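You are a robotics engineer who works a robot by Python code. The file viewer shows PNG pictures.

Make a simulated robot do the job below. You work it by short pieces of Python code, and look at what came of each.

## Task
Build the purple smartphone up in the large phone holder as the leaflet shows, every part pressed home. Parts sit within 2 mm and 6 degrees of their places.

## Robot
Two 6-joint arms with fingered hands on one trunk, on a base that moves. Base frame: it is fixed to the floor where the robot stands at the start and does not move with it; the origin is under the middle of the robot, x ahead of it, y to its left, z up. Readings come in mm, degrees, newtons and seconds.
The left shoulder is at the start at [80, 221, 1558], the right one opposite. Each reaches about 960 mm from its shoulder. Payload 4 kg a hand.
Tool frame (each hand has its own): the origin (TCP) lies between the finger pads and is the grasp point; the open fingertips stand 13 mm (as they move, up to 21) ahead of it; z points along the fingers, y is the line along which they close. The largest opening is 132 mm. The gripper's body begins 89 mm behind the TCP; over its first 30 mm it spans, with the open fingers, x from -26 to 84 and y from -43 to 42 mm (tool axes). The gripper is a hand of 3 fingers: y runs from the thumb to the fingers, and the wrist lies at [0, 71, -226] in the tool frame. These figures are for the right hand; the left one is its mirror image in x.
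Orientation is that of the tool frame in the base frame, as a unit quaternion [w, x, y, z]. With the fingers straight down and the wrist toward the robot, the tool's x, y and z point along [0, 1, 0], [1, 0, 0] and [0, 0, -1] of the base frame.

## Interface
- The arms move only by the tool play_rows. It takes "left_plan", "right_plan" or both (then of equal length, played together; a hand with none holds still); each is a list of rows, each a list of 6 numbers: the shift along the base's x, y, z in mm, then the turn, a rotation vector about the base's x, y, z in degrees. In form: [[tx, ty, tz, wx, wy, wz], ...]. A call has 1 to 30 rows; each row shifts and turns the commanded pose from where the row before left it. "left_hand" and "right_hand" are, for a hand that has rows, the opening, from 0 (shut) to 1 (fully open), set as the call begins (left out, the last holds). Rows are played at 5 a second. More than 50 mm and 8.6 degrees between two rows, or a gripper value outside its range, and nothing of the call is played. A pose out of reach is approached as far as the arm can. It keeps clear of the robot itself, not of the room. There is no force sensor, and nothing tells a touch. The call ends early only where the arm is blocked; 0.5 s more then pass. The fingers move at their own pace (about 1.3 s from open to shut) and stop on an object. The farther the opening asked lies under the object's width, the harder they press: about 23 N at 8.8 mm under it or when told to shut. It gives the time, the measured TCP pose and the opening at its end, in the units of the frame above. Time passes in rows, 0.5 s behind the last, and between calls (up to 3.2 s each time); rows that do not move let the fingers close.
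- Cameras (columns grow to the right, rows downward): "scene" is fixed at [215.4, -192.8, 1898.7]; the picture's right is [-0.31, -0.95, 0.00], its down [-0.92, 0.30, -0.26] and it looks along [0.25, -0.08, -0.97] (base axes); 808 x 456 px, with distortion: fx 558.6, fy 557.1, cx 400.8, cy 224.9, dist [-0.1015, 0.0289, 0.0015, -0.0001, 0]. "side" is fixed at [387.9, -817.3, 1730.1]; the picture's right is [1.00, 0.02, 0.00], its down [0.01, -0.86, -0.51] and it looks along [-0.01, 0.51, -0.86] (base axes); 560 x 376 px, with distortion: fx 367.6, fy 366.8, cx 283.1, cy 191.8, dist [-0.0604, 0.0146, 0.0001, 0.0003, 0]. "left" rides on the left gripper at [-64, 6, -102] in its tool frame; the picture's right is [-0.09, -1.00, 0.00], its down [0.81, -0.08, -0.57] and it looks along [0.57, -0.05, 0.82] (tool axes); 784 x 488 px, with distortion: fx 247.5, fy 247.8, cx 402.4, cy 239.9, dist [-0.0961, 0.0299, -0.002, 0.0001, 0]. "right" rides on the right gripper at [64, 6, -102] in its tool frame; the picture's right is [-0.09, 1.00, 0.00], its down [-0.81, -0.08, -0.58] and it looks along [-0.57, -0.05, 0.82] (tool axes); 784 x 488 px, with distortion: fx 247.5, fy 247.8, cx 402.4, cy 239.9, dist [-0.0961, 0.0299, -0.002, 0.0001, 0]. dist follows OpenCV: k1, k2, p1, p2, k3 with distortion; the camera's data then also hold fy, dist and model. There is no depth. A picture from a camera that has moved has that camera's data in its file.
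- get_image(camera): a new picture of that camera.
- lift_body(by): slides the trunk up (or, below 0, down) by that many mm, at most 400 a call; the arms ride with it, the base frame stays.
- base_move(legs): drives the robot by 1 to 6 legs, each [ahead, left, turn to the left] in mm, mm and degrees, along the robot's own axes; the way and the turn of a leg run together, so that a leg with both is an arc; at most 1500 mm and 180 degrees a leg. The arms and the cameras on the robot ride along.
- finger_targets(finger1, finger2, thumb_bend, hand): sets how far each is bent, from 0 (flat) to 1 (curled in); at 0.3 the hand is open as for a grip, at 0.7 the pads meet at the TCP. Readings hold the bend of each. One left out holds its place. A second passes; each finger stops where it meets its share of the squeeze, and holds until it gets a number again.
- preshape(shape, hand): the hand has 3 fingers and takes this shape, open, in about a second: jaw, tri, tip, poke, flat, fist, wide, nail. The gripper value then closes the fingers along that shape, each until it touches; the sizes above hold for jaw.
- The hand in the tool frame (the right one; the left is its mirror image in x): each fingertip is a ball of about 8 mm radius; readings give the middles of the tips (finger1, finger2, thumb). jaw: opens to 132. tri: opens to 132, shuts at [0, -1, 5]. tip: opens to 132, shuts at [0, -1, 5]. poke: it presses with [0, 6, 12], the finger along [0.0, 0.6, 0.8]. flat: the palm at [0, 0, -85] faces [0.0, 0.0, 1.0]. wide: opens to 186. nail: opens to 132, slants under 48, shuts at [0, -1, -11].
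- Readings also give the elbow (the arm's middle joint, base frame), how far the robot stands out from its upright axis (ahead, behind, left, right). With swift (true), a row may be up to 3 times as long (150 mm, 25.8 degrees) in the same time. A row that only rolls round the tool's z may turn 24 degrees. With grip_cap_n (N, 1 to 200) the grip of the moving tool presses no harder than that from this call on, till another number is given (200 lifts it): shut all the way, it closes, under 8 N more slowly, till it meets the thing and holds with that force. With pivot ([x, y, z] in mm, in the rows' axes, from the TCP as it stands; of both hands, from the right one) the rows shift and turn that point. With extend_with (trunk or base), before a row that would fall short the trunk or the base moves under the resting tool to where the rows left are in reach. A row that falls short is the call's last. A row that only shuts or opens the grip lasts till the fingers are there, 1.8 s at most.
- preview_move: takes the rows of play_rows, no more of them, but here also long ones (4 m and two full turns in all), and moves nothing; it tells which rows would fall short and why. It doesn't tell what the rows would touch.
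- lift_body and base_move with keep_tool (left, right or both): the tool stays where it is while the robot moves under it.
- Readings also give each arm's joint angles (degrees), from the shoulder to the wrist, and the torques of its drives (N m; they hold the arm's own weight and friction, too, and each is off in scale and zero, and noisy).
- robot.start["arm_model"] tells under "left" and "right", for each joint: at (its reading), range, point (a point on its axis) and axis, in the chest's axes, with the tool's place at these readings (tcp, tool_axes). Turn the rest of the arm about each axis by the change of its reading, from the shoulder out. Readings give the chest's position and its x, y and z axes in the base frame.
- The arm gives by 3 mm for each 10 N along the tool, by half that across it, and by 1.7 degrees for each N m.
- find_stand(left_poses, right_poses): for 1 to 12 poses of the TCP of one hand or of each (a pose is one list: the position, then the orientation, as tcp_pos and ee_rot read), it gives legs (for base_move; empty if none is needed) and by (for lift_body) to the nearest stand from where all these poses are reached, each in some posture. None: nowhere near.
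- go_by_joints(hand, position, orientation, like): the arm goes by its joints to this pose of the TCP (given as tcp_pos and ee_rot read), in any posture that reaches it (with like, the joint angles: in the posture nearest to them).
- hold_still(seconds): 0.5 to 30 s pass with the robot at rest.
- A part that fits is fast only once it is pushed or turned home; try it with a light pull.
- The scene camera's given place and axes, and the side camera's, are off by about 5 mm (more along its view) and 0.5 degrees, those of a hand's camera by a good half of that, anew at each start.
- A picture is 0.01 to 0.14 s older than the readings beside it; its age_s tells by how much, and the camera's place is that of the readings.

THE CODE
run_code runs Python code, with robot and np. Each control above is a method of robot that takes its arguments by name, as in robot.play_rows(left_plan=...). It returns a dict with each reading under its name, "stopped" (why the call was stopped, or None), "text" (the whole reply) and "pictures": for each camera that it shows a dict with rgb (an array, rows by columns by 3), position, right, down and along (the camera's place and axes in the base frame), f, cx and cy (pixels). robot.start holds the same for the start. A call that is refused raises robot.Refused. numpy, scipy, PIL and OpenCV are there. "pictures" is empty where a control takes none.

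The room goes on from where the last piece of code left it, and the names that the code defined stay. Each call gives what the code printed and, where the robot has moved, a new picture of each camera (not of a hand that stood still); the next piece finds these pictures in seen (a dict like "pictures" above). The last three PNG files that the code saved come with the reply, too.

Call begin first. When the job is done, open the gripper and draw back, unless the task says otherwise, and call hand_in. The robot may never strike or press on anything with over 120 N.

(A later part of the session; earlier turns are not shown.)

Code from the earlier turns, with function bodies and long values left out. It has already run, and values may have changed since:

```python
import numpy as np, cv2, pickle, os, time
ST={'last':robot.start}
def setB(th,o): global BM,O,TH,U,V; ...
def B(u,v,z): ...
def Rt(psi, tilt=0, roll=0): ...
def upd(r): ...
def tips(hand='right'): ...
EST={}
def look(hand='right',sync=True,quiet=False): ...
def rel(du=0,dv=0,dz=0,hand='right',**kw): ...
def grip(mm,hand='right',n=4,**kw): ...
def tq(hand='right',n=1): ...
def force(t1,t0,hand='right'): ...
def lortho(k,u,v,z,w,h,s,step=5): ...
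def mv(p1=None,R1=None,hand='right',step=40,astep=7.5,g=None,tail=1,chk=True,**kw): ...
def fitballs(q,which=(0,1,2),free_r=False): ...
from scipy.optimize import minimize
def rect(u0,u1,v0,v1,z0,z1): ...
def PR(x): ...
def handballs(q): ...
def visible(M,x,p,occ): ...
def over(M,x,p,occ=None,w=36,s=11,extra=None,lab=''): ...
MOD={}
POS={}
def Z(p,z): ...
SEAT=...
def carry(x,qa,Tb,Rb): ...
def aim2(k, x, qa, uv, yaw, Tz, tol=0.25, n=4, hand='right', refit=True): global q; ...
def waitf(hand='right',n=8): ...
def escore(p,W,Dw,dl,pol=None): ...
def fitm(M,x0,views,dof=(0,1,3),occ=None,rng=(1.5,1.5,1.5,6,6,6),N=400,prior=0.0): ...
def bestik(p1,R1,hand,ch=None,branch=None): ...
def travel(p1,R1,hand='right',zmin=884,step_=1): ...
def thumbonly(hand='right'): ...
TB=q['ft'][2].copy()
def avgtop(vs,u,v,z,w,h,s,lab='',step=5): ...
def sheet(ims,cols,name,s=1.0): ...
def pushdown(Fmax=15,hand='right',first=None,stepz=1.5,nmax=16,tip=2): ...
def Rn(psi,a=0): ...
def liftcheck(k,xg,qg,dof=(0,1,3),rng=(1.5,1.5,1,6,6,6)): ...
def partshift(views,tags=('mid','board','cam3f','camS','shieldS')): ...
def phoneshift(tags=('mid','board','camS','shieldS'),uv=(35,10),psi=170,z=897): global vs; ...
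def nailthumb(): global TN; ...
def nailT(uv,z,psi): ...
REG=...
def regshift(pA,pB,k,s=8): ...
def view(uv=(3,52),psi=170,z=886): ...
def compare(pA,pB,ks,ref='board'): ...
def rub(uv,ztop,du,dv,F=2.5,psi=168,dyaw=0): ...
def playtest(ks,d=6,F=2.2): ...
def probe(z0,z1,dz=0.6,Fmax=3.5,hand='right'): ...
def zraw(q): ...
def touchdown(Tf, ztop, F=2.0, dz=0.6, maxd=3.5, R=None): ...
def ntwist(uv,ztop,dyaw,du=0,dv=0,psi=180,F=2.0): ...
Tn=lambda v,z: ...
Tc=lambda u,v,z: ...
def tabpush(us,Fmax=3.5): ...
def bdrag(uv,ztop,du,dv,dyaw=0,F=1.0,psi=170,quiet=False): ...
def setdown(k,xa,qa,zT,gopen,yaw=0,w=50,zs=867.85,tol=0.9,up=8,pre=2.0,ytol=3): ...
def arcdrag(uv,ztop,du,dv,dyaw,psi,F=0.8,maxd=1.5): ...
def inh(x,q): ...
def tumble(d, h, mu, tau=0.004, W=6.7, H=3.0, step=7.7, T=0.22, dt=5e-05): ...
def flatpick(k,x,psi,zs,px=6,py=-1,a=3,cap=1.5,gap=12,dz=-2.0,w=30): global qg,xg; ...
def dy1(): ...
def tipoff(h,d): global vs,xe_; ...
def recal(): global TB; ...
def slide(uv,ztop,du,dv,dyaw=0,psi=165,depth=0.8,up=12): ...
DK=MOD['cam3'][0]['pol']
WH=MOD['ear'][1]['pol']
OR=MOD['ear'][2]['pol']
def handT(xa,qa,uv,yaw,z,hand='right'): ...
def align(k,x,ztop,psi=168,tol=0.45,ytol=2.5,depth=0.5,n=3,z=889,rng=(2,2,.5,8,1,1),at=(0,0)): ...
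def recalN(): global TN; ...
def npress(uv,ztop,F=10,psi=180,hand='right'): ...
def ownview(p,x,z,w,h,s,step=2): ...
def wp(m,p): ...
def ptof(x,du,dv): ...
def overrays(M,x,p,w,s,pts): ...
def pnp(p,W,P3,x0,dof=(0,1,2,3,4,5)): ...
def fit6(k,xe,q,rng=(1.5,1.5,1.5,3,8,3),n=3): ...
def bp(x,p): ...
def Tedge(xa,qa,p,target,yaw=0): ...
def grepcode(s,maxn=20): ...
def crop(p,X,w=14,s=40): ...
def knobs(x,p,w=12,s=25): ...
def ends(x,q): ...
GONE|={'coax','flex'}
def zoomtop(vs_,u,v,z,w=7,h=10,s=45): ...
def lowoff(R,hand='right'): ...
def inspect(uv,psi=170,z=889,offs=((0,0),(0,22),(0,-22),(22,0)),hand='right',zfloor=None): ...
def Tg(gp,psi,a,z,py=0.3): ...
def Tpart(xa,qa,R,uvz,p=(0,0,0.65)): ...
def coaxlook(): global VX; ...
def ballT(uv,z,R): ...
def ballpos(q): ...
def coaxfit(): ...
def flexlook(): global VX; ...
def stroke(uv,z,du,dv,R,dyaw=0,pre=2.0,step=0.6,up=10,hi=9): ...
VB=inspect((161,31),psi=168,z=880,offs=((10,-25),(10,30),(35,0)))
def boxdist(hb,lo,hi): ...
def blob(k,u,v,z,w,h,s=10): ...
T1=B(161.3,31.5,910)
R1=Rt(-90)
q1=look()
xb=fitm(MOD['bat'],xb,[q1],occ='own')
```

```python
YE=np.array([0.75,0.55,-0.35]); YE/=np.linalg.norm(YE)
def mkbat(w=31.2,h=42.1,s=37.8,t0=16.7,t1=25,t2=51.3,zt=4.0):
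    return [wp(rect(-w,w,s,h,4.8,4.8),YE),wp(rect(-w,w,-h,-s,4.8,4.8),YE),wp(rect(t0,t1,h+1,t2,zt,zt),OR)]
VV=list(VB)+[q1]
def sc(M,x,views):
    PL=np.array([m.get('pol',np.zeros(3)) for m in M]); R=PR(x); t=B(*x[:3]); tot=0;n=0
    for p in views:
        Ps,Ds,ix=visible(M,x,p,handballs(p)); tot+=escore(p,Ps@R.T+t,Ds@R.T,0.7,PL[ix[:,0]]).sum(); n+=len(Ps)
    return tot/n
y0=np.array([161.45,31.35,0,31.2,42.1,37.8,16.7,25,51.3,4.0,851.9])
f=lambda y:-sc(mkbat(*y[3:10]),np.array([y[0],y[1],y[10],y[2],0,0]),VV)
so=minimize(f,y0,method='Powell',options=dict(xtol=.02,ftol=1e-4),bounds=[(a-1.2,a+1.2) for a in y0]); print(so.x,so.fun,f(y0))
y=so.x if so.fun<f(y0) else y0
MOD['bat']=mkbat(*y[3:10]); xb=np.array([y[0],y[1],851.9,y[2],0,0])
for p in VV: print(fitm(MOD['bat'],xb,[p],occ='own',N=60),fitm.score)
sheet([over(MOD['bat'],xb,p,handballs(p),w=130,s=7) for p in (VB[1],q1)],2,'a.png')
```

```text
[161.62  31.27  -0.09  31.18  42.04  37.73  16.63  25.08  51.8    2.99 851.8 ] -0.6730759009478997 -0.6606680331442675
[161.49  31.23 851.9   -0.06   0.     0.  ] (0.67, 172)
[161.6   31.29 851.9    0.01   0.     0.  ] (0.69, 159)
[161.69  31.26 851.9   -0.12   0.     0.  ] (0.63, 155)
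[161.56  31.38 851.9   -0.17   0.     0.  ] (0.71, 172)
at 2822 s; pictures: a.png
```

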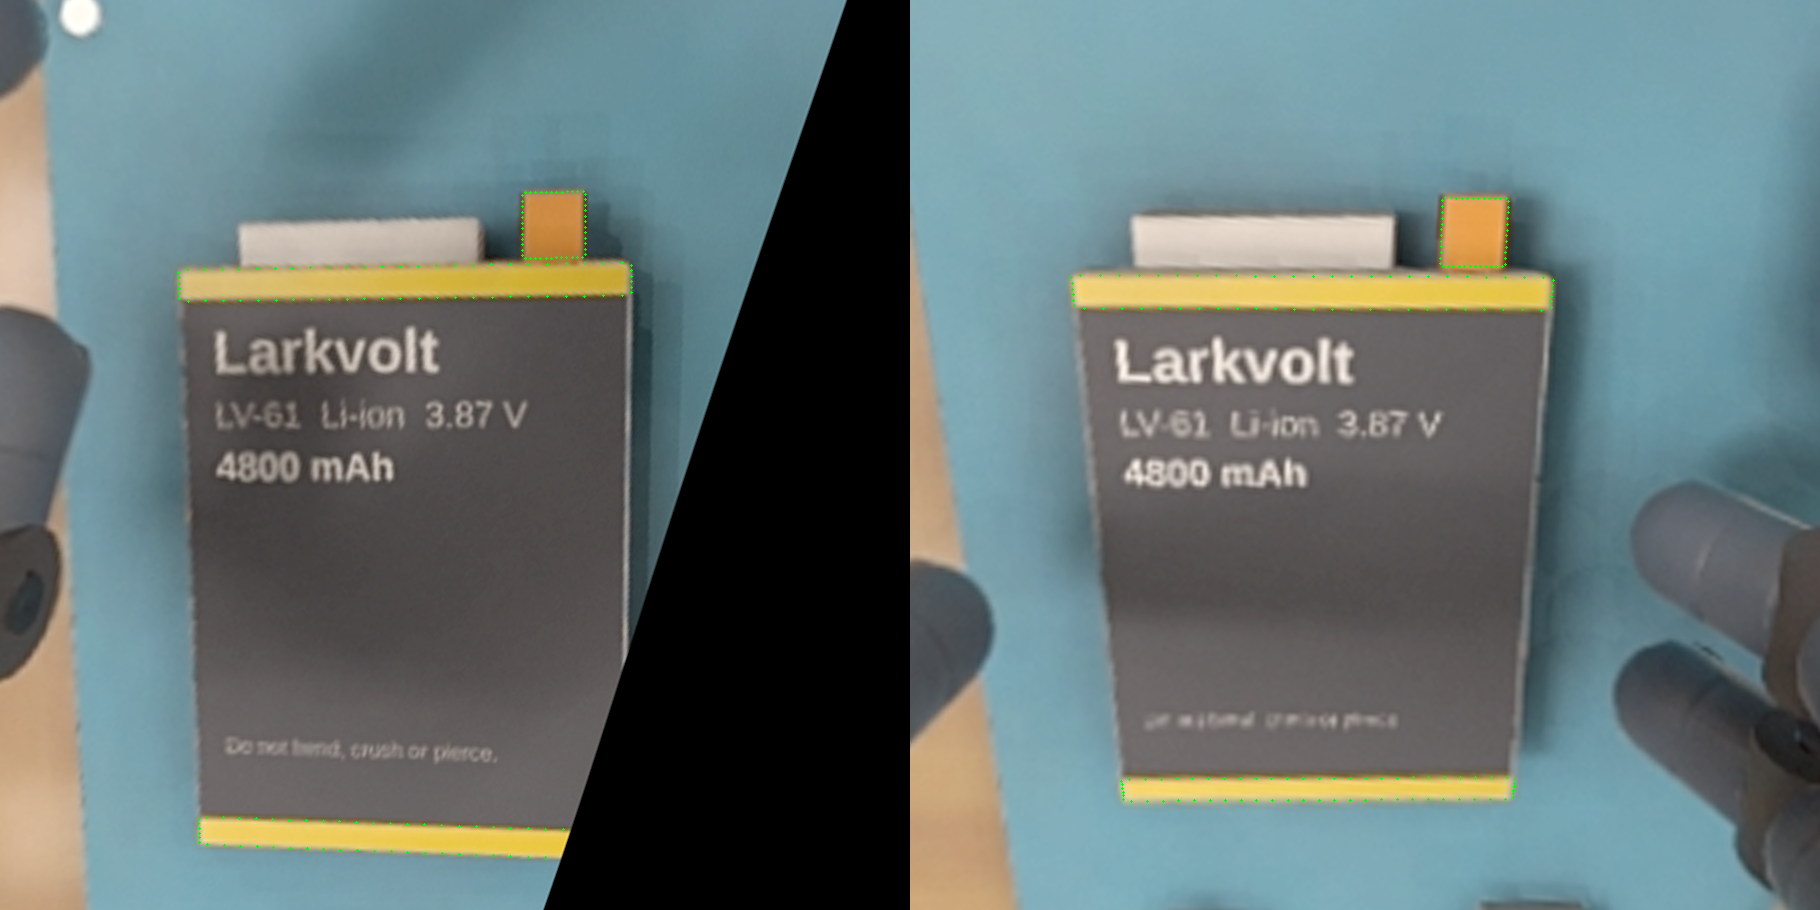

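```python
grip(70,n=4); tips()
for i in range(2): mv(B(161.6,31.8,861.7),R1,step=6,tail=2); q=look()
fitballs(q,(0,1,2)); print(q['ft'],q['fw'])
qa=q; xa=fitm(MOD['bat'],xb,[q],occ='own',N=60); print(xa,fitm.score)
sheet([over(MOD['bat'],xa,q,handballs(q),w=130,s=7)],1,'a.png')
```

```text
jaw 69.5 [[11.5, 41.6, 4.7], [-12.6, 43.2, 5.0], [0.3, -43.8, 4.1]] [0.49, 0.49, 0.49]
look r 1431 T [161.84  32.6  861.84] dev [0.24 0.8  0.14] rot [0.01 0.15 0.16] n 28 sz 0.03
look r 1432 T [161.06  31.11 861.69] dev [-0.54 -0.69 -0.01] rot [-0.05  0.1  -0.3 ] n 29 sz 0.04
[[ 12.    41.7    4.35]
 [-12.    42.7    6.7 ]
 [  0.   -44.     5.15]] [[202.82  42.88 857.25]
 [203.69  18.88 854.92]
 [117.05  31.33 856.62]]
[161.55  31.37 851.9   -0.13   0.     0.  ] (0.7, 172)
at 2825 s; pictures: scene, right, side, a.png
```

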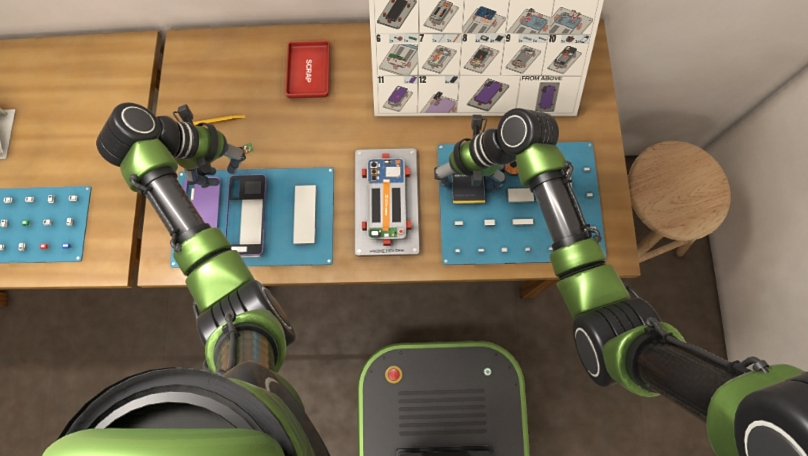

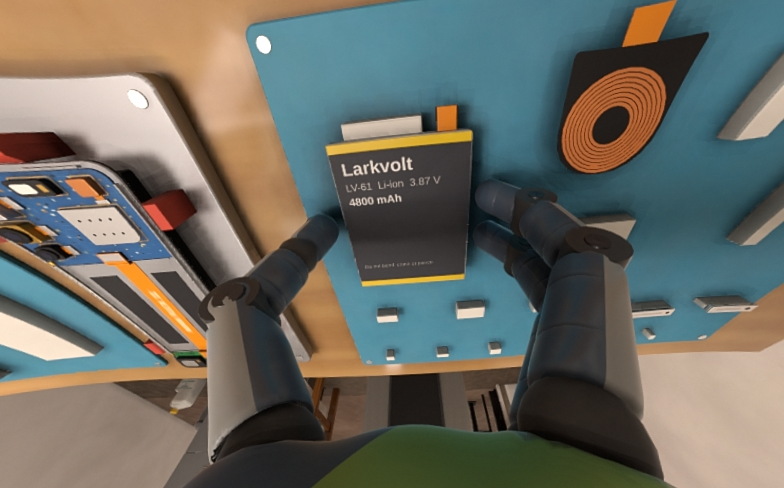

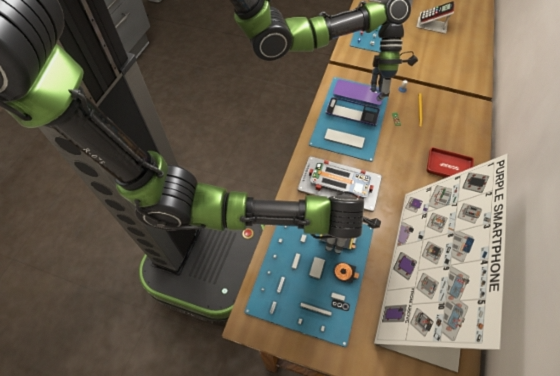

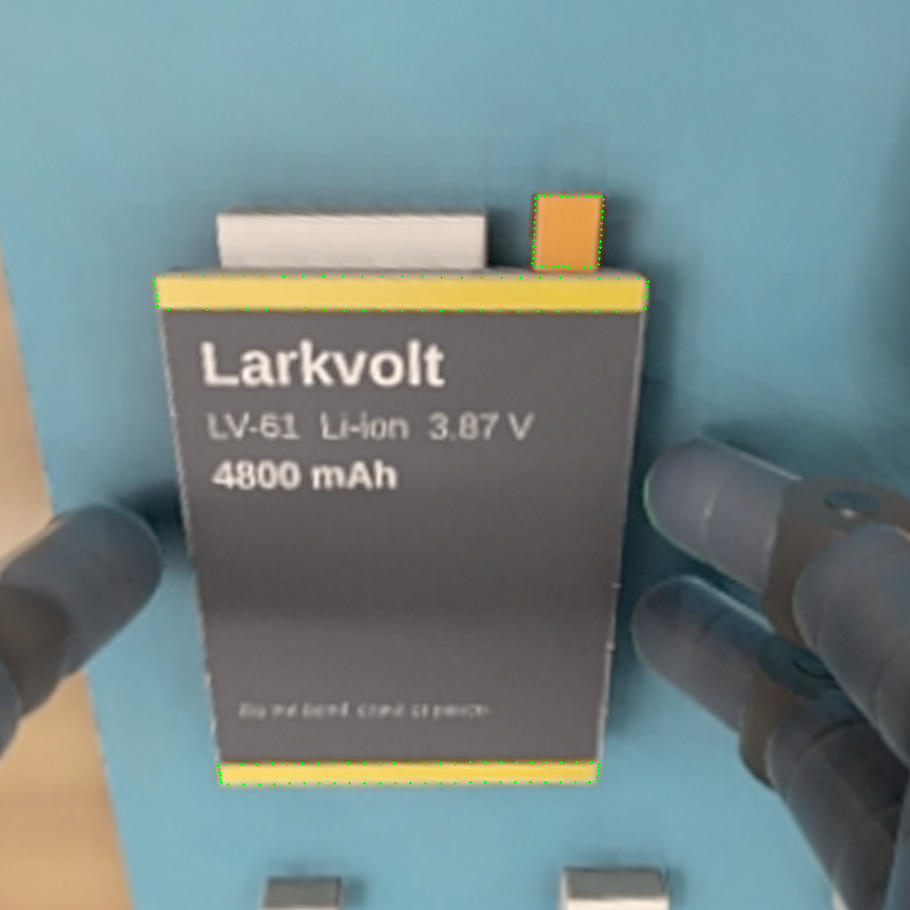

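```python
mv(B(161.9,31.7,861.5),R1,step=3,tail=1)
grip(50,n=8,grip_cap_n=5); waitf(); GONE.add('bat')
q=look(); x=fitm(MOD['bat'],xa,[q],dof=(0,1,2,3,4,5),occ='own',rng=(1,1,1,2,2,2),N=100); print(x,fitm.score)
rel(dz=4,step=1.5,tail=2); q=look(); xe=x.copy(); xe[2]+=4
x=fitm(MOD['bat'],xe,[q],dof=(0,1,2,3,4,5),occ='own',rng=(1,1,2,2,4,4),N=200); print(x,fitm.score); tips()
sheet([over(MOD['bat'],x,q,handballs(q),w=130,s=7)],1,'a.png')
```

```text
jaw 59.0 [[11.9, 37.5, 4.3], [-12.5, 37.7, 5.0], [0.0, -39.6, 3.9]] [0.52, 0.52, 0.52]
look r 1433 T [162.15  30.98 860.98] dev [ 0.25 -0.72 -0.52] rot [-0.09  0.02  0.18] n 18 sz 0.04
[162.02  31.45 852.23   0.03   0.27   0.19] (0.7, 172)
look r 1434 T [162.5   31.78 864.87] dev [ 0.35  0.8  -0.11] rot [ 0.02  0.02 -0.01] n 19 sz 0.04
[162.3   32.31 855.98  -0.03   1.06   0.14] (0.7, 172)
jaw 59.0 [[11.9, 37.5, 4.3], [-12.5, 37.7, 5.0], [0.0, -39.6, 3.9]] [0.52, 0.52, 0.52]
at 2830 s; pictures: scene, right, side, a.png
```

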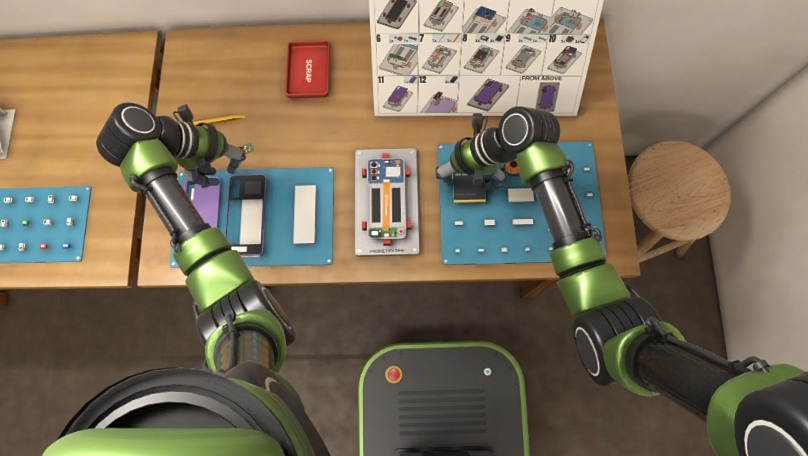

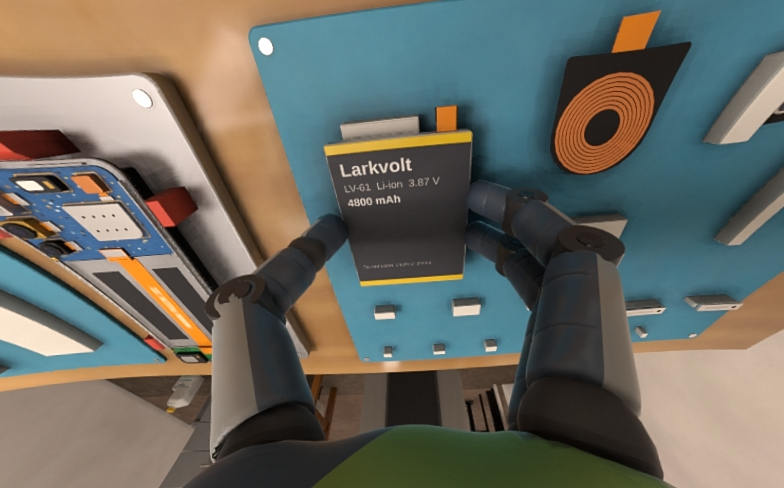

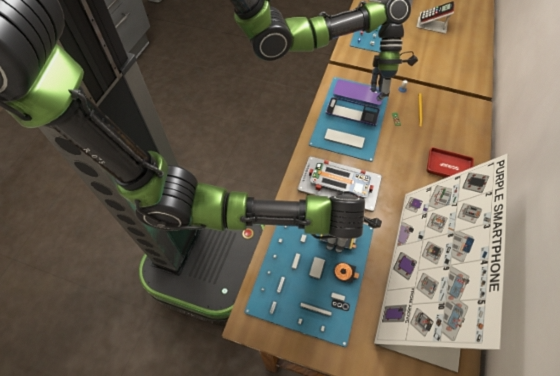

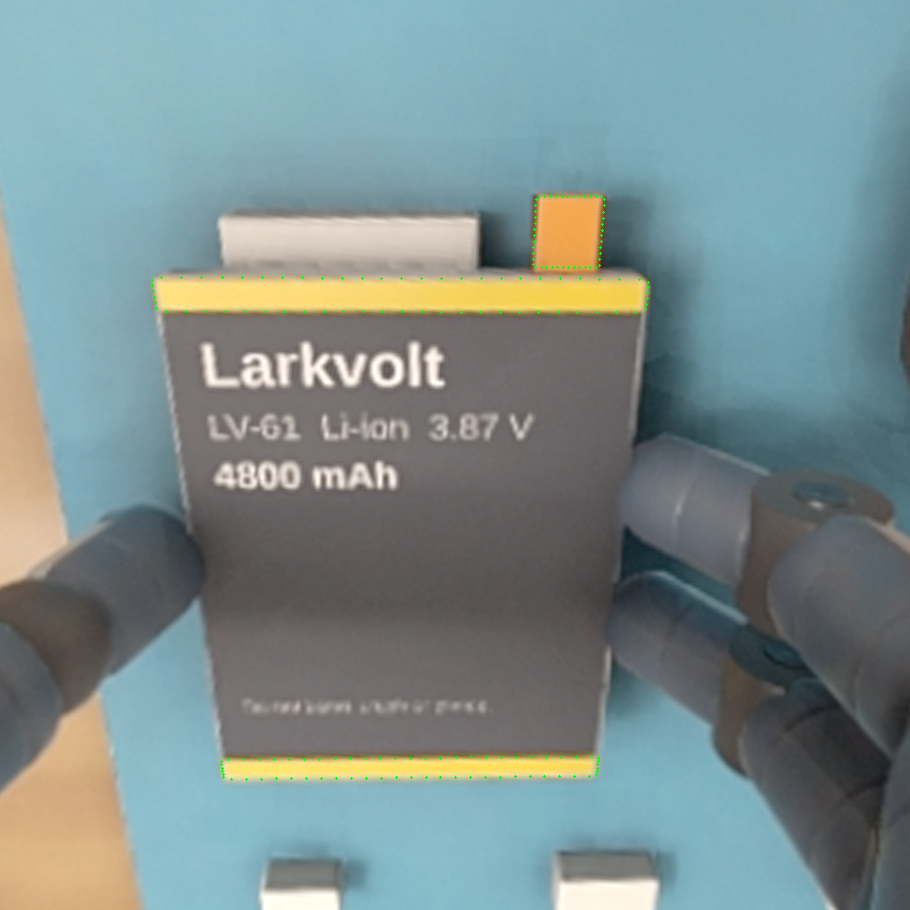

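```python
qa=q; xa=x.copy()
rel(dz=30,step=8,tail=0)
T1,Rr=handT(xa,qa,(1.2,-15.0),0,895); mv(T1,Rr,step=15,tail=2); q=look()
xe=carry(xa,qa,q['T'],q['R']); x=fitm(MOD['bat'],xe,[q],dof=(0,1,2,3,4,5),occ='own',rng=(1,1,1,2,2,2),N=100); print(xe,x,fitm.score); tips()
sheet([over(MOD['bat'],x,q,handballs(q),w=130,s=7,extra=SEAT['bat'])],1,'a.png')
```

```text
look r 1435 T [  1.13 -15.7  895.86] dev [-0.27 -0.17  0.86] rot [-0.05 -0.09 -0.  ] n 9 sz 0.20
[  0.94 -15.18 886.96  -0.     1.     0.05] [  1.03 -15.37 886.24  -0.03   0.36   0.13] (0.63, 172)
jaw 59.0 [[11.9, 37.5, 4.3], [-12.5, 37.7, 5.0], [0.0, -39.6, 3.9]] [0.52, 0.52, 0.52]
at 2834 s; pictures: scene, right, side, a.png
```

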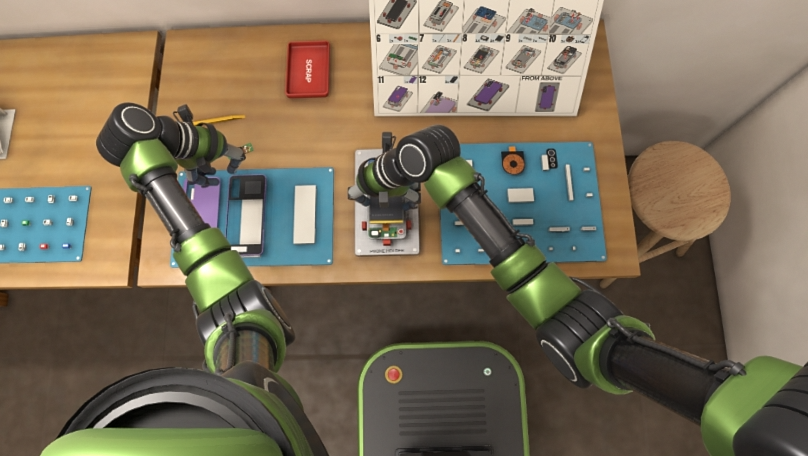

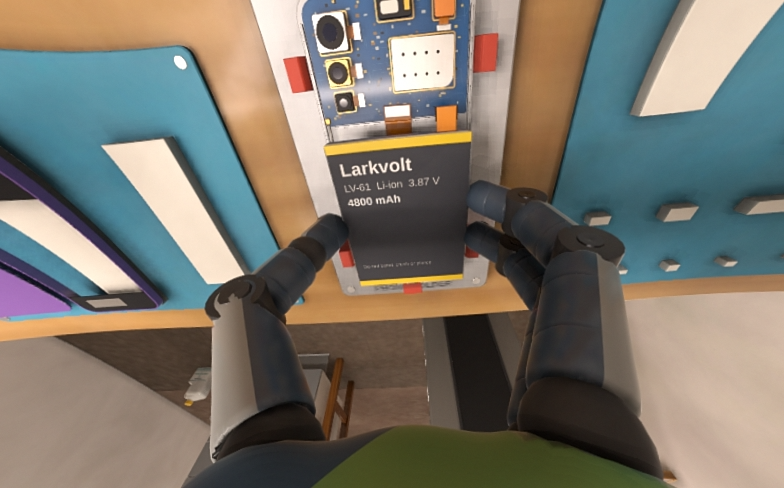

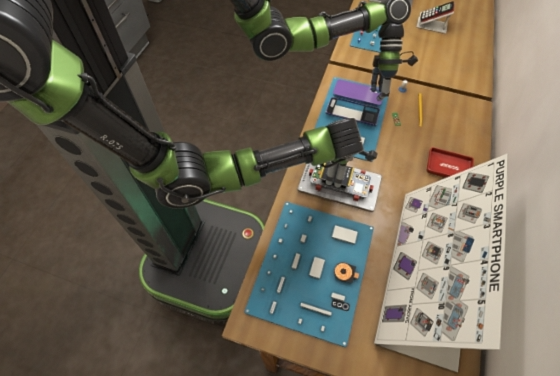

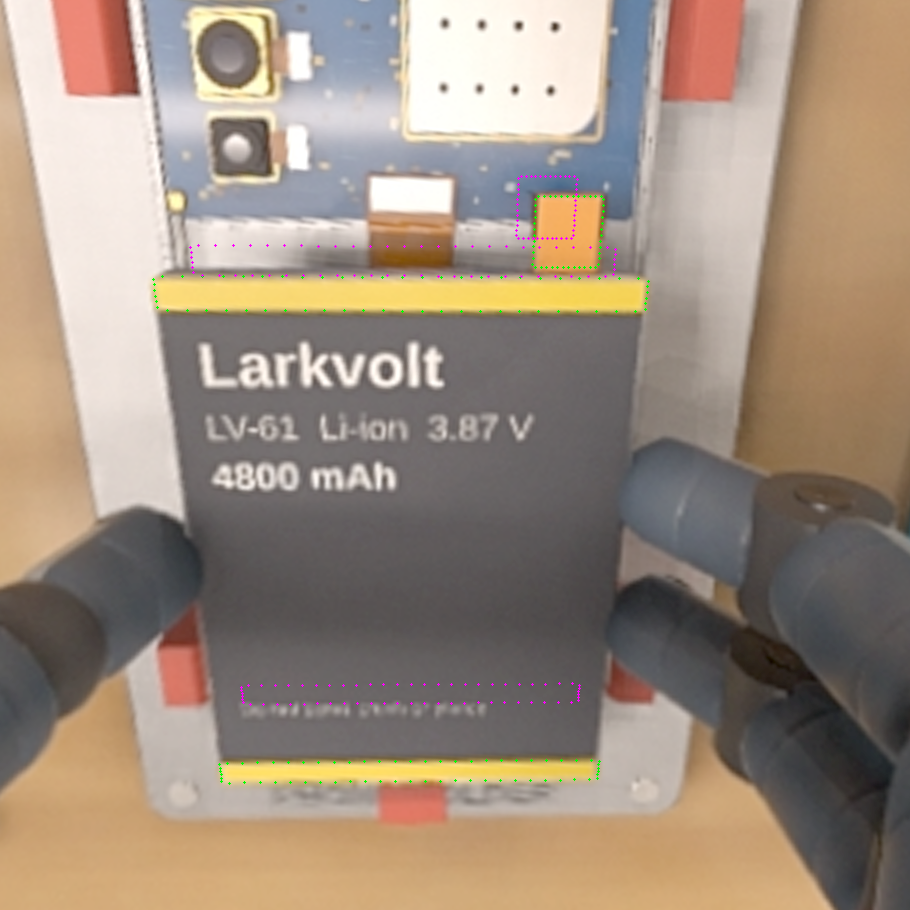

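```python
qa=q; xa=x.copy(); GONE.add('mid')
xe=aim2('bat',xa,qa,np.array([1.1,-15.15]),0,883,n=2)
x=fitm(MOD['bat'],xe,[q],dof=(0,1,2,3,4,5),occ='own',rng=(1,1,1,2,2,2),N=100); print(x,fitm.score, q['sig']); qa=q; xa=x.copy(); t0=tq()
xe=aim2('bat',xa,qa,np.array([1.1,-15.15]),0,880.8,n=3); print(force(tq(),t0))
x=fitm(MOD['bat'],xe,[q],dof=(0,1,2,3,4,5),occ='own',rng=(1,1,1,2,2,2),N=100); print(x,fitm.score, q['sig']); tips()
sheet([over(MOD['bat'],x,q,handballs(q),w=130,s=7,extra=SEAT['bat'])],1,'a.png')
```

```text
aim 1436 [  1.2  -14.75 872.82  -0.05] Tz 882.44 n 9
aim 1437 [  0.55 -15.37 873.55  -0.04] Tz 883.17 n 8
[  0.59 -15.39 873.55  -0.05   0.29   0.27] (0.67, 172) [0.04 0.07 0.22]
aim 1438 [  1.58 -15.39 871.87  -0.05] Tz 881.49 n 8
aim 1439 [  0.94 -14.62 870.76  -0.05] Tz 880.38 n 8
aim 1440 [  0.82 -15.46 870.94  -0.06] Tz 880.56 n 8
[-0.03  0.24  0.2 ]
[  0.45 -15.07 871.86  -0.16   1.09   0.69] (0.67, 172) [0.04 0.07 0.22]
jaw 59.0 [[11.9, 37.5, 4.3], [-12.5, 37.7, 5.0], [0.0, -39.6, 3.9]] [0.52, 0.52, 0.52]
at 2839 s; pictures: scene, right, side, a.png
```

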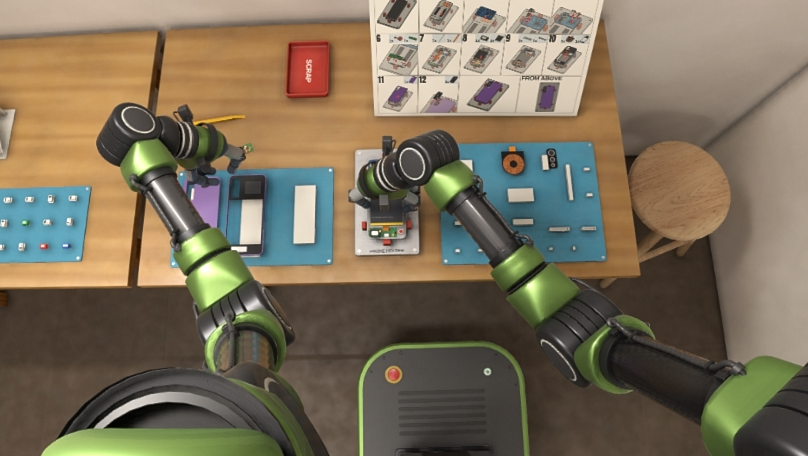

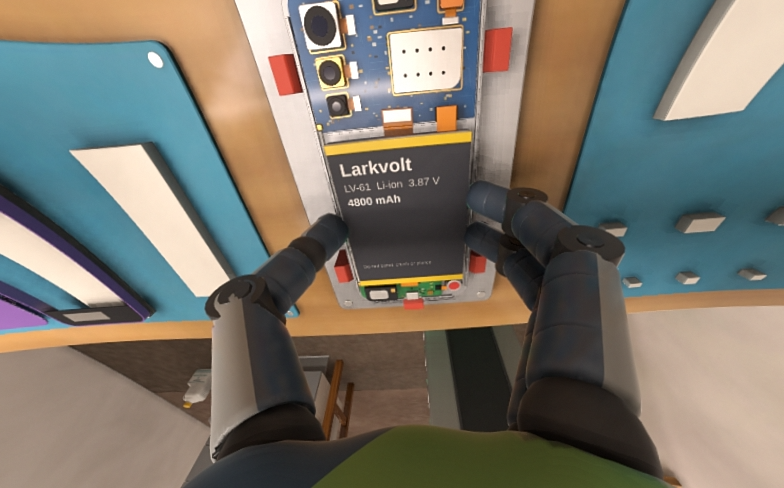

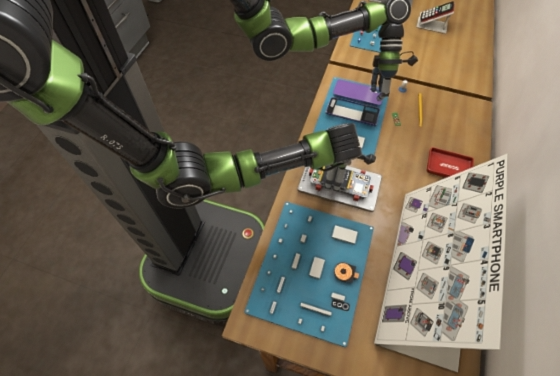

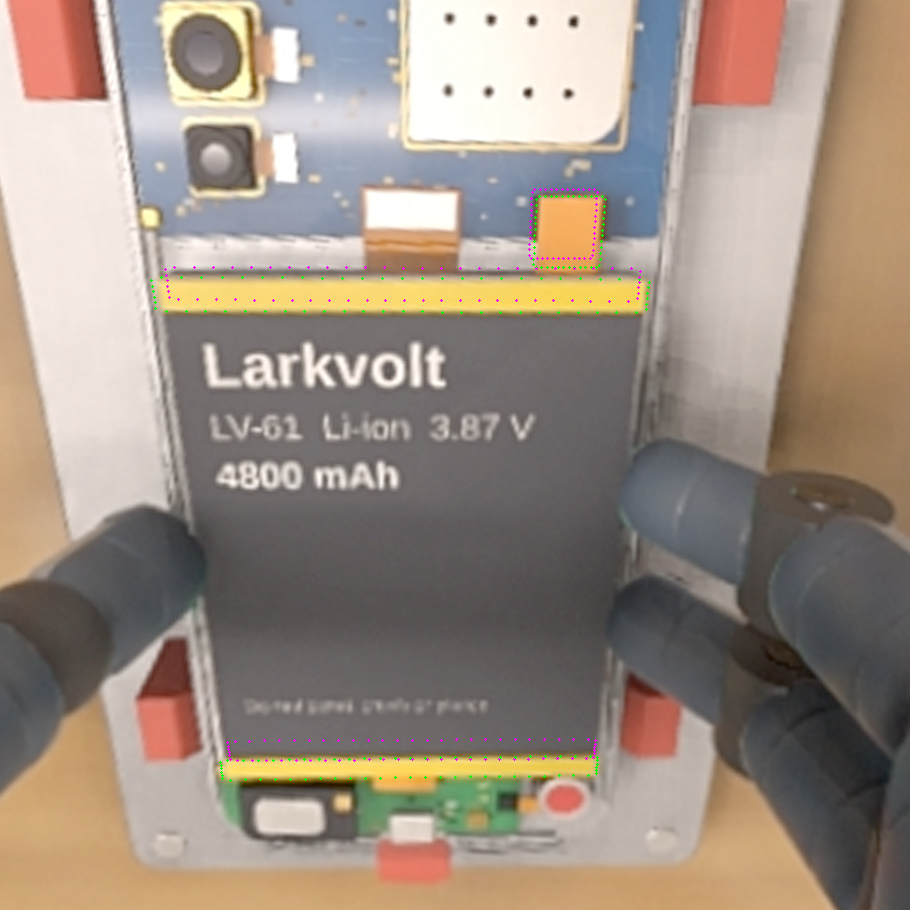

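```python
x=carry(xa,qa,q['T'],q['R']); x2=fitm(MOD['bat'],np.r_[x[:2],q['T'][2]-9.1,0,0.7,0.3],[q],occ='own',rng=(1,1,1,2,2,2),N=60); print(x,x2,fitm.score)
qa=q; xa=x2.copy(); t0=tq()
rel(du=0.3,dv=0.0,dz=-0.4,step=1,tail=2); q=look(); xe=carry(xa,qa,q['T'],q['R']); print(xe,force(tq(),t0))
if 0.6<xe[0]<1.7 and abs(xe[1]+15.1)<0.5:
    grip(72,n=5); tips(); rel(dz=8,step=3,tail=2); q=look()
    x=fitm(MOD['bat'],[0.9,-15.1,867.1,0],[q],occ='own',rng=(2,2,1,3,2,2),N=200); print('landed',x,fitm.score)
    x6=fitm(MOD['bat'],x,[q],dof=(0,1,2,3,4,5),occ='own',rng=(1,1,1,2,2,2),N=100); print(x6,fitm.score)
    sheet([over(MOD['bat'],x,q,handballs(q),w=130,s=7)],1,'a.png')
```

```text
[  0.82 -15.46 870.94  -0.06   0.31   0.3 ] [  0.6  -15.25 871.46  -0.09   0.7    0.3 ] (0.66, 172)
look r 1441 T [  0.98 -15.53 880.58] dev [-0.22  0.25  0.43] rot [-0.02 -0.   -0.01] n 8 sz 0.22
[  0.68 -15.   871.48  -0.09   0.68   0.3 ] [-0.04 -0.27  0.06]
jaw 70.8 [[12.4, 44.0, 5.5], [-11.4, 44.1, 4.6], [0.6, -44.9, 3.5]] [0.48, 0.48, 0.49]
look r 1442 T [  2.11 -15.63 888.43] dev [ 1.12 -0.1  -0.15] rot [ 0.02 -0.01  0.06] n 10 sz 0.20
landed [  0.41 -14.88 867.1    0.28   0.     0.  ] (0.64, 172)
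[  0.41 -15.18 866.22   0.16  -0.27   0.37] (0.65, 172)
at 2843 s; pictures: scene, right, side, a.png
```

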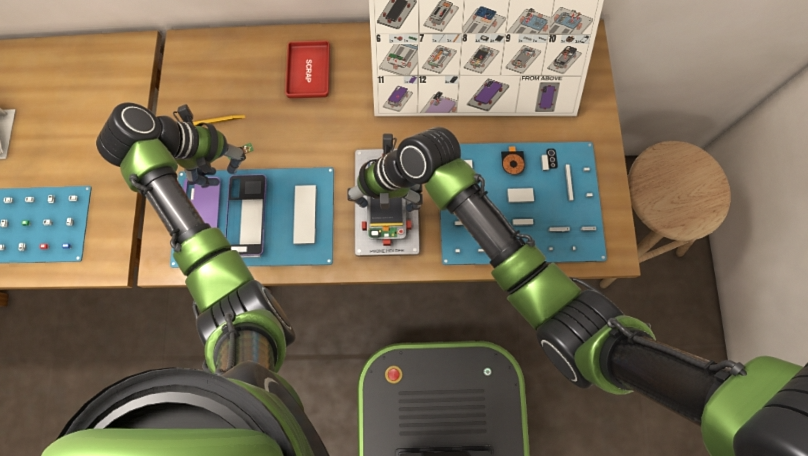

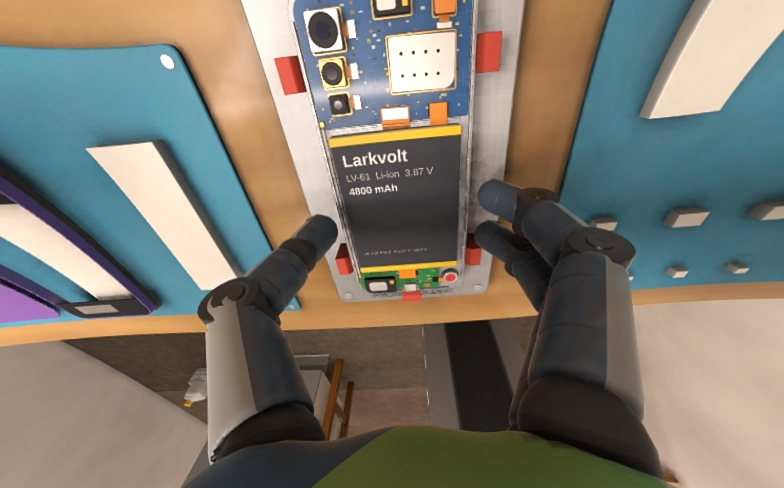

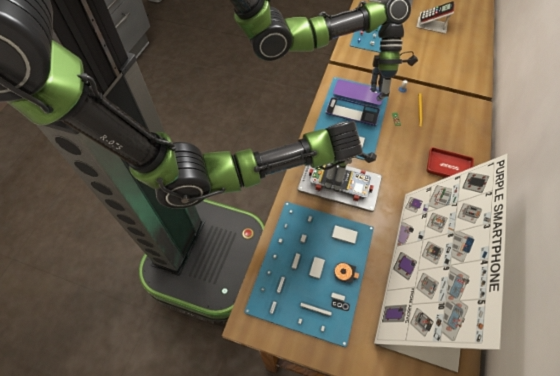

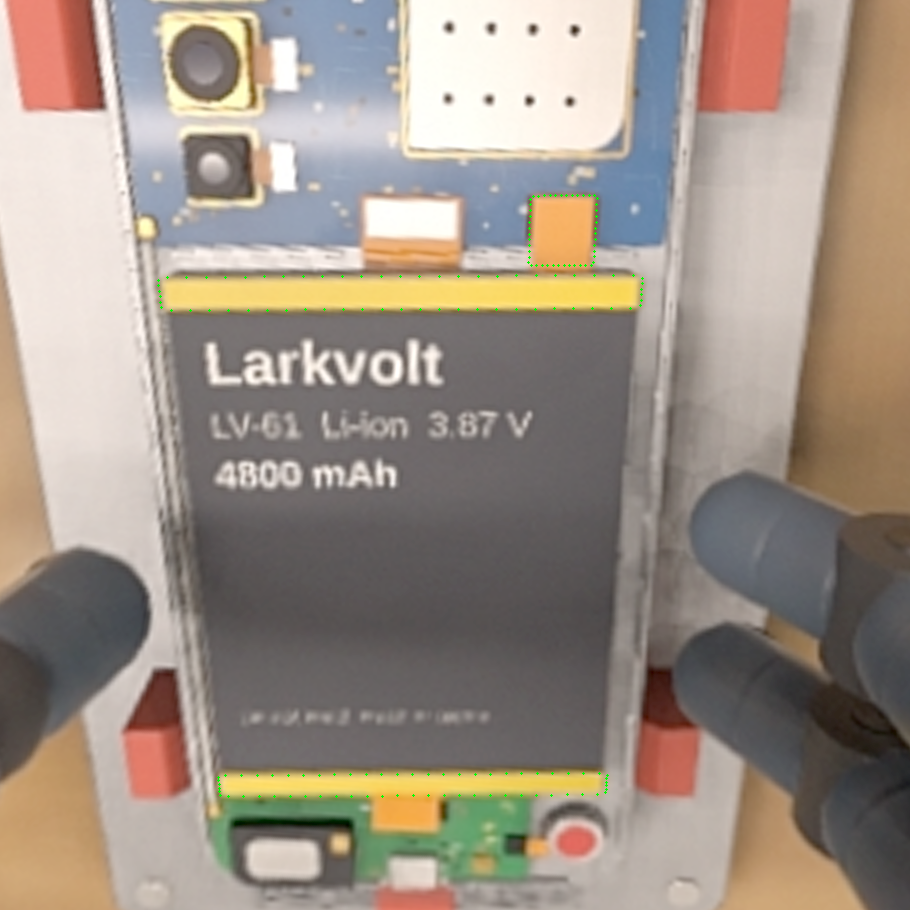

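```python
xbat0=x.copy()
mv(Z(EST['right'][0],900),tail=0); thumbonly(); recal()
def bpress(uv,ztop,F,R,hand='right'):
    mv(ballT(uv,ztop+9,R),R,step=25,tail=1); look(quiet=True)
    for i in range(2): mv(ballT(uv,ztop+2,R),R,step=4,tail=2); look(quiet=True)
    q=pushdown(F,first=2.5,stepz=1.5,nmax=18); rel(dz=ztop+4-(EST['right'][0]+EST['right'][1]@TB)[2]+8.7,step=2.5,tail=0,chk=False); rel(dz=8,step=8,tail=0); return q
Rb=Rn(-90,6); print(np.round(BM.T@Rb,2))
bpress((0.5,-15),871.9,14,Rb)
mv(B(1,-15,892),Rt(-90),tail=2); q=look()
x=fitm(MOD['bat'],xbat0,[q],occ='own',rng=(2,2,1,3,2,2),N=100); print(x,fitm.score)
x6=fitm(MOD['bat'],x,[q],dof=(0,1,2,3,4,5),occ='own',rng=(1,1,1,2,2,2),N=100); print(x6,fitm.score)
```

```text
fingers 145.7 [[11.9, 104.1, -13.5], [-12.3, 101.8, -11.5], [-0.2, -55.7, 4.0]] [0.0, 0.0, 0.42]
TB [  0.   -55.37   3.9 ] [  0.  -55.2   4.2] [ -0.2 -55.7   4. ]
[[-0.    0.99 -0.1 ]
 [ 1.    0.   -0.  ]
 [ 0.   -0.1  -0.99]]
push cmd/true/F(tip): 877.8/878.1/0.6N(0.2,-14.6,880.2) 876.3/877.4/2.5N(0.1,-14.8,879.5) 874.8/876.7/4.5N(-0.6,-14.1,879.3) 873.3/877.4/8.1N(0.7,-14.8,878.8) 871.8/878.2/12.0N(1.5,-14.1,877.7) 870.3/877.6/14.0N(-0.4,-14.5,879.0)
look r 1453 T [  2.51 -15.1  892.63] dev [ 1.51 -0.1   0.63] rot [ 0.29  0.09 -0.07] n 12 sz 0.13
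[  0.42 -14.89 867.1    0.23   0.     0.  ] (0.65, 172)
[  0.39 -15.24 866.07   0.15  -0.46   0.06] (0.66, 172)
at 2859 s; pictures: scene, right, side
```

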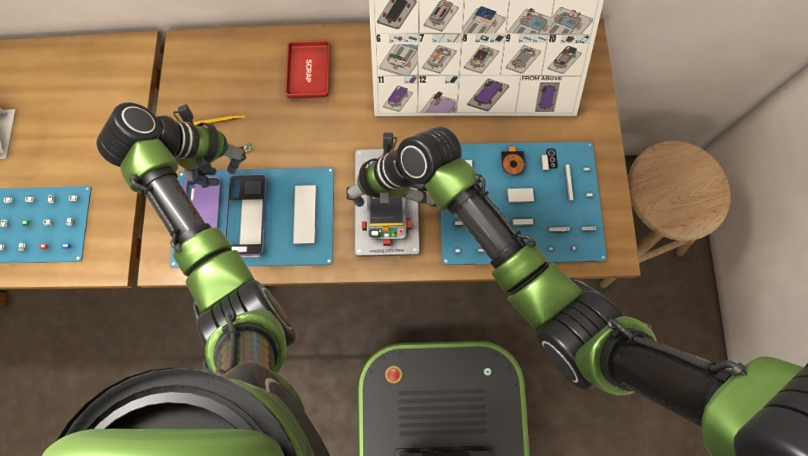

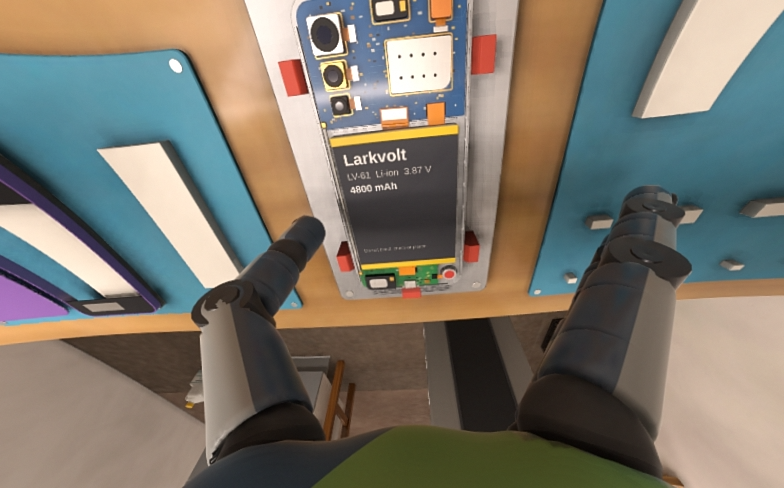

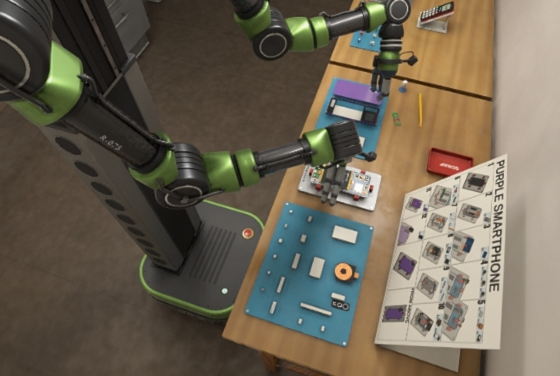

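```python
xbat1=x.copy(); pA=q
t0=tq()
q0,q1=stroke((5,12),871.4-1.3,2.2,0,Rb,step=0.5)
mv(B(1,-15,892),Rt(-90),tail=2); q=look(); pB=q
x=fitm(MOD['bat'],xbat1,[q],occ='own',rng=(2,2,1,3,2,2),N=100); print(x,fitm.score, x-xbat1)
REG['bat']=(-8,14,40,24,871.5); compare(pA,pB,['bat'],ref='shield')
print(force(q0['tq'],t0),force(q1['tq'],q0['tq']))
```

```text
stroke [  4.3   11.47 871.67] -> [  5.65  11.73 871.44]
look r 1459 T [  0.99 -15.07 891.11] dev [-0.01 -0.07 -0.89] rot [-0.12 -0.33 -0.12] n 11 sz 0.13
[  0.43 -14.89 867.1    0.22   0.     0.  ] (0.65, 172) [ 0.01 -0.01  0.   -0.01  0.    0.  ]
   bat vs shield [-0.01 -0.05  0.12] cc 1.00
[-0.22 -0.9   3.39] [-1.01  0.39 -0.1 ]
at 2866 s; pictures: scene, side
```

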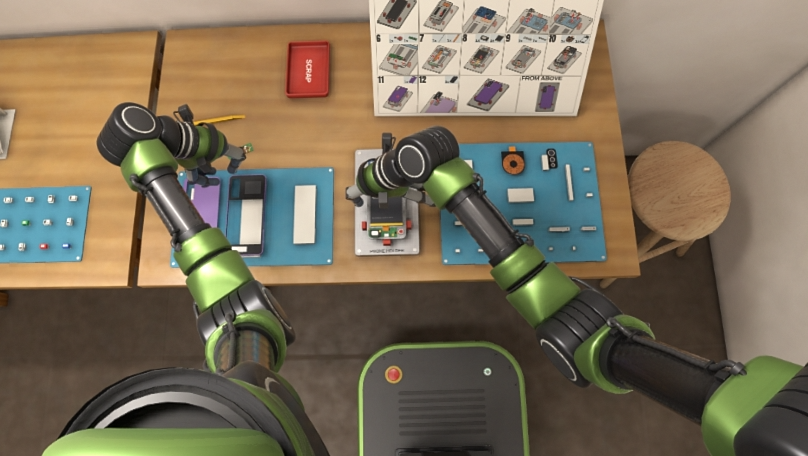

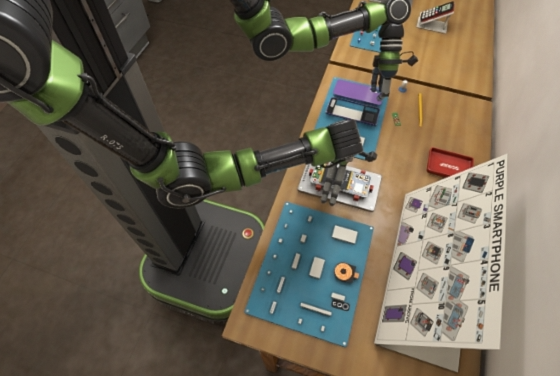

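```python
def stepdrag(k,x0,uv,z,du,dv,R,n=6,lim=0.4):
    mv(ballT(uv,z+9,R),R,step=25,tail=1); look(quiet=True); mv(ballT(uv,z+3,R),R,step=4,tail=2); look(quiet=True); mv(ballT(uv,z+3,R),R,tail=1); look(quiet=True); t0=tq()
    mv(ballT(uv,z,R),R,step=0.7,tail=2); q=look(sync=False,quiet=True); xs=fitm(MOD[k],x0,[q],occ='own',rng=(1,1,1,2,2,2),N=30); print(ballpos(q),xs[:4],force(tq(),t0))
    for i in range(n):
        rel(du,dv,0,step=0.5,tail=1,chk=False); q=look(sync=False,quiet=True); x_=fitm(MOD[k],xs,[q],occ='own',rng=(1,1,1,2,2,2),N=30); print(ballpos(q),x_[:4],force(tq(),t0))
        if np.abs(x_[:2]-xs[:2]).max()>lim or abs(x_[3]-xs[3])>1.5: print('MOVES'); break
    rel(dz=10,step=3,tail=0,chk=False)
stepdrag('bat',xbat1,(0,14),870.0,1.2,0,Rb,n=6)
mv(B(1,-15,892),Rt(-90),tail=2); q=look(); pB=q
x=fitm(MOD['bat'],xbat1,[q],occ='own',rng=(2,2,1,3,2,2),N=100); print(x,fitm.score, x-xbat1)
```

```text
[  0.14  14.62 871.52] [  0.81 -14.66 867.1    0.06] [-0.83 -0.21  3.14]
[  1.04  14.68 871.42] [  0.83 -14.72 867.1    0.1 ] [-1.68 -0.25  3.07]
[  2.36  14.73 871.2 ] [  0.87 -14.69 867.1    0.1 ] [-2.81  0.38  1.29]
[  3.69  14.63 871.05] [  0.81 -14.76 867.1    0.01] [-2.27  0.27  3.34]
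[  4.75  15.06 871.06] [  0.85 -14.71 867.1    0.07] [-2.72 -0.2   1.76]
[  6.41  15.36 871.21] [  0.71 -14.8  867.1   -0.07] [-2.31 -0.08  1.76]
[  7.39  15.32 871.23] [  0.9  -14.82 867.1    0.03] [-2.47  0.43  1.68]
look r 1470 T [  2.79 -13.64 892.73] dev [1.79 1.36 0.73] rot [ 0.21 -0.35  0.  ] n 12 sz 0.12
[  0.44 -14.86 867.1    0.27   0.     0.  ] (0.65, 172) [0.02 0.03 0.   0.04 0.   0.  ]
at 2878 s; pictures: scene, side
```

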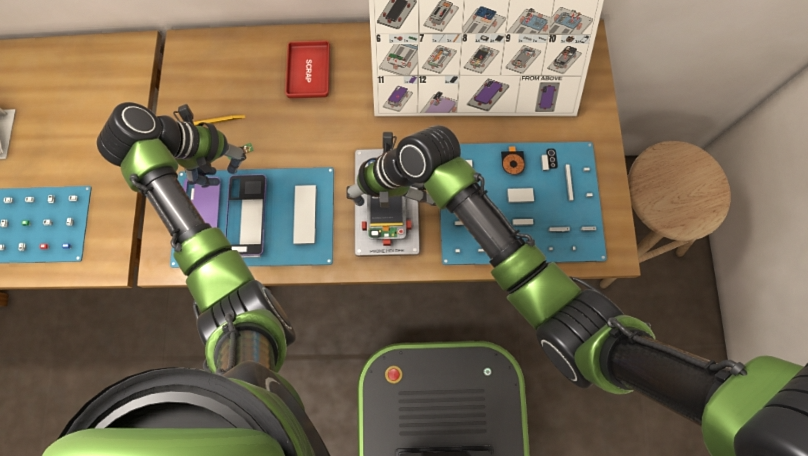

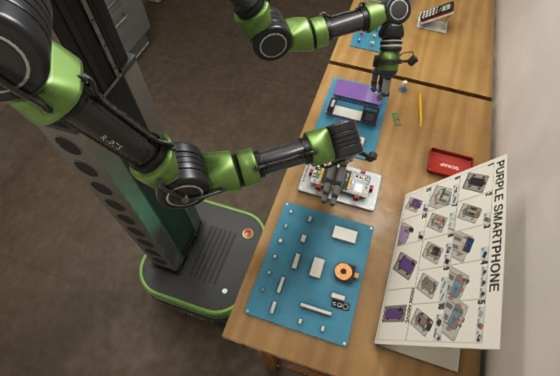

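```python
POS['bat']=x.copy()
VP=inspect((0,-15),psi=-90,z=889,offs=((0,-50),(20,-50),(-20,-25),(0,0),(20,25),(0,48),(-15,48)))
print([(p['n'],np.round(p['sig'],2)) for p in VP])
x6=fitm(MOD['bat'],x,VP,dof=(0,1,2,3,4,5),occ='own',rng=(1,1,1,2,2,2),N=60); print(x6,fitm.score)
sheet([avgtop(VP[:2],0,-66,869.5,80,40,12,'bottom'),avgtop(VP[5:],0,40,869.5,80,40,12,'top'),lortho(10,0,-66,871,80,40,12),lortho(10,0,40,871,80,40,12)],2,'a.png')
```

```text
[(12, array([0.08, 0.07, 0.14])), (12, array([0.08, 0.08, 0.15])), (7, array([0.15, 0.09, 0.26])), (7, array([0.15, 0.12, 0.22])), (7, array([0.19, 0.16, 0.23])), (11, array([0.05, 0.06, 0.11])), (10, array([0.06, 0.07, 0.11]))]
[  0.42 -15.11 866.1    0.1   -0.46   0.19] (0.62, 764)
at 2885 s; pictures: scene, right, side, a.png
```

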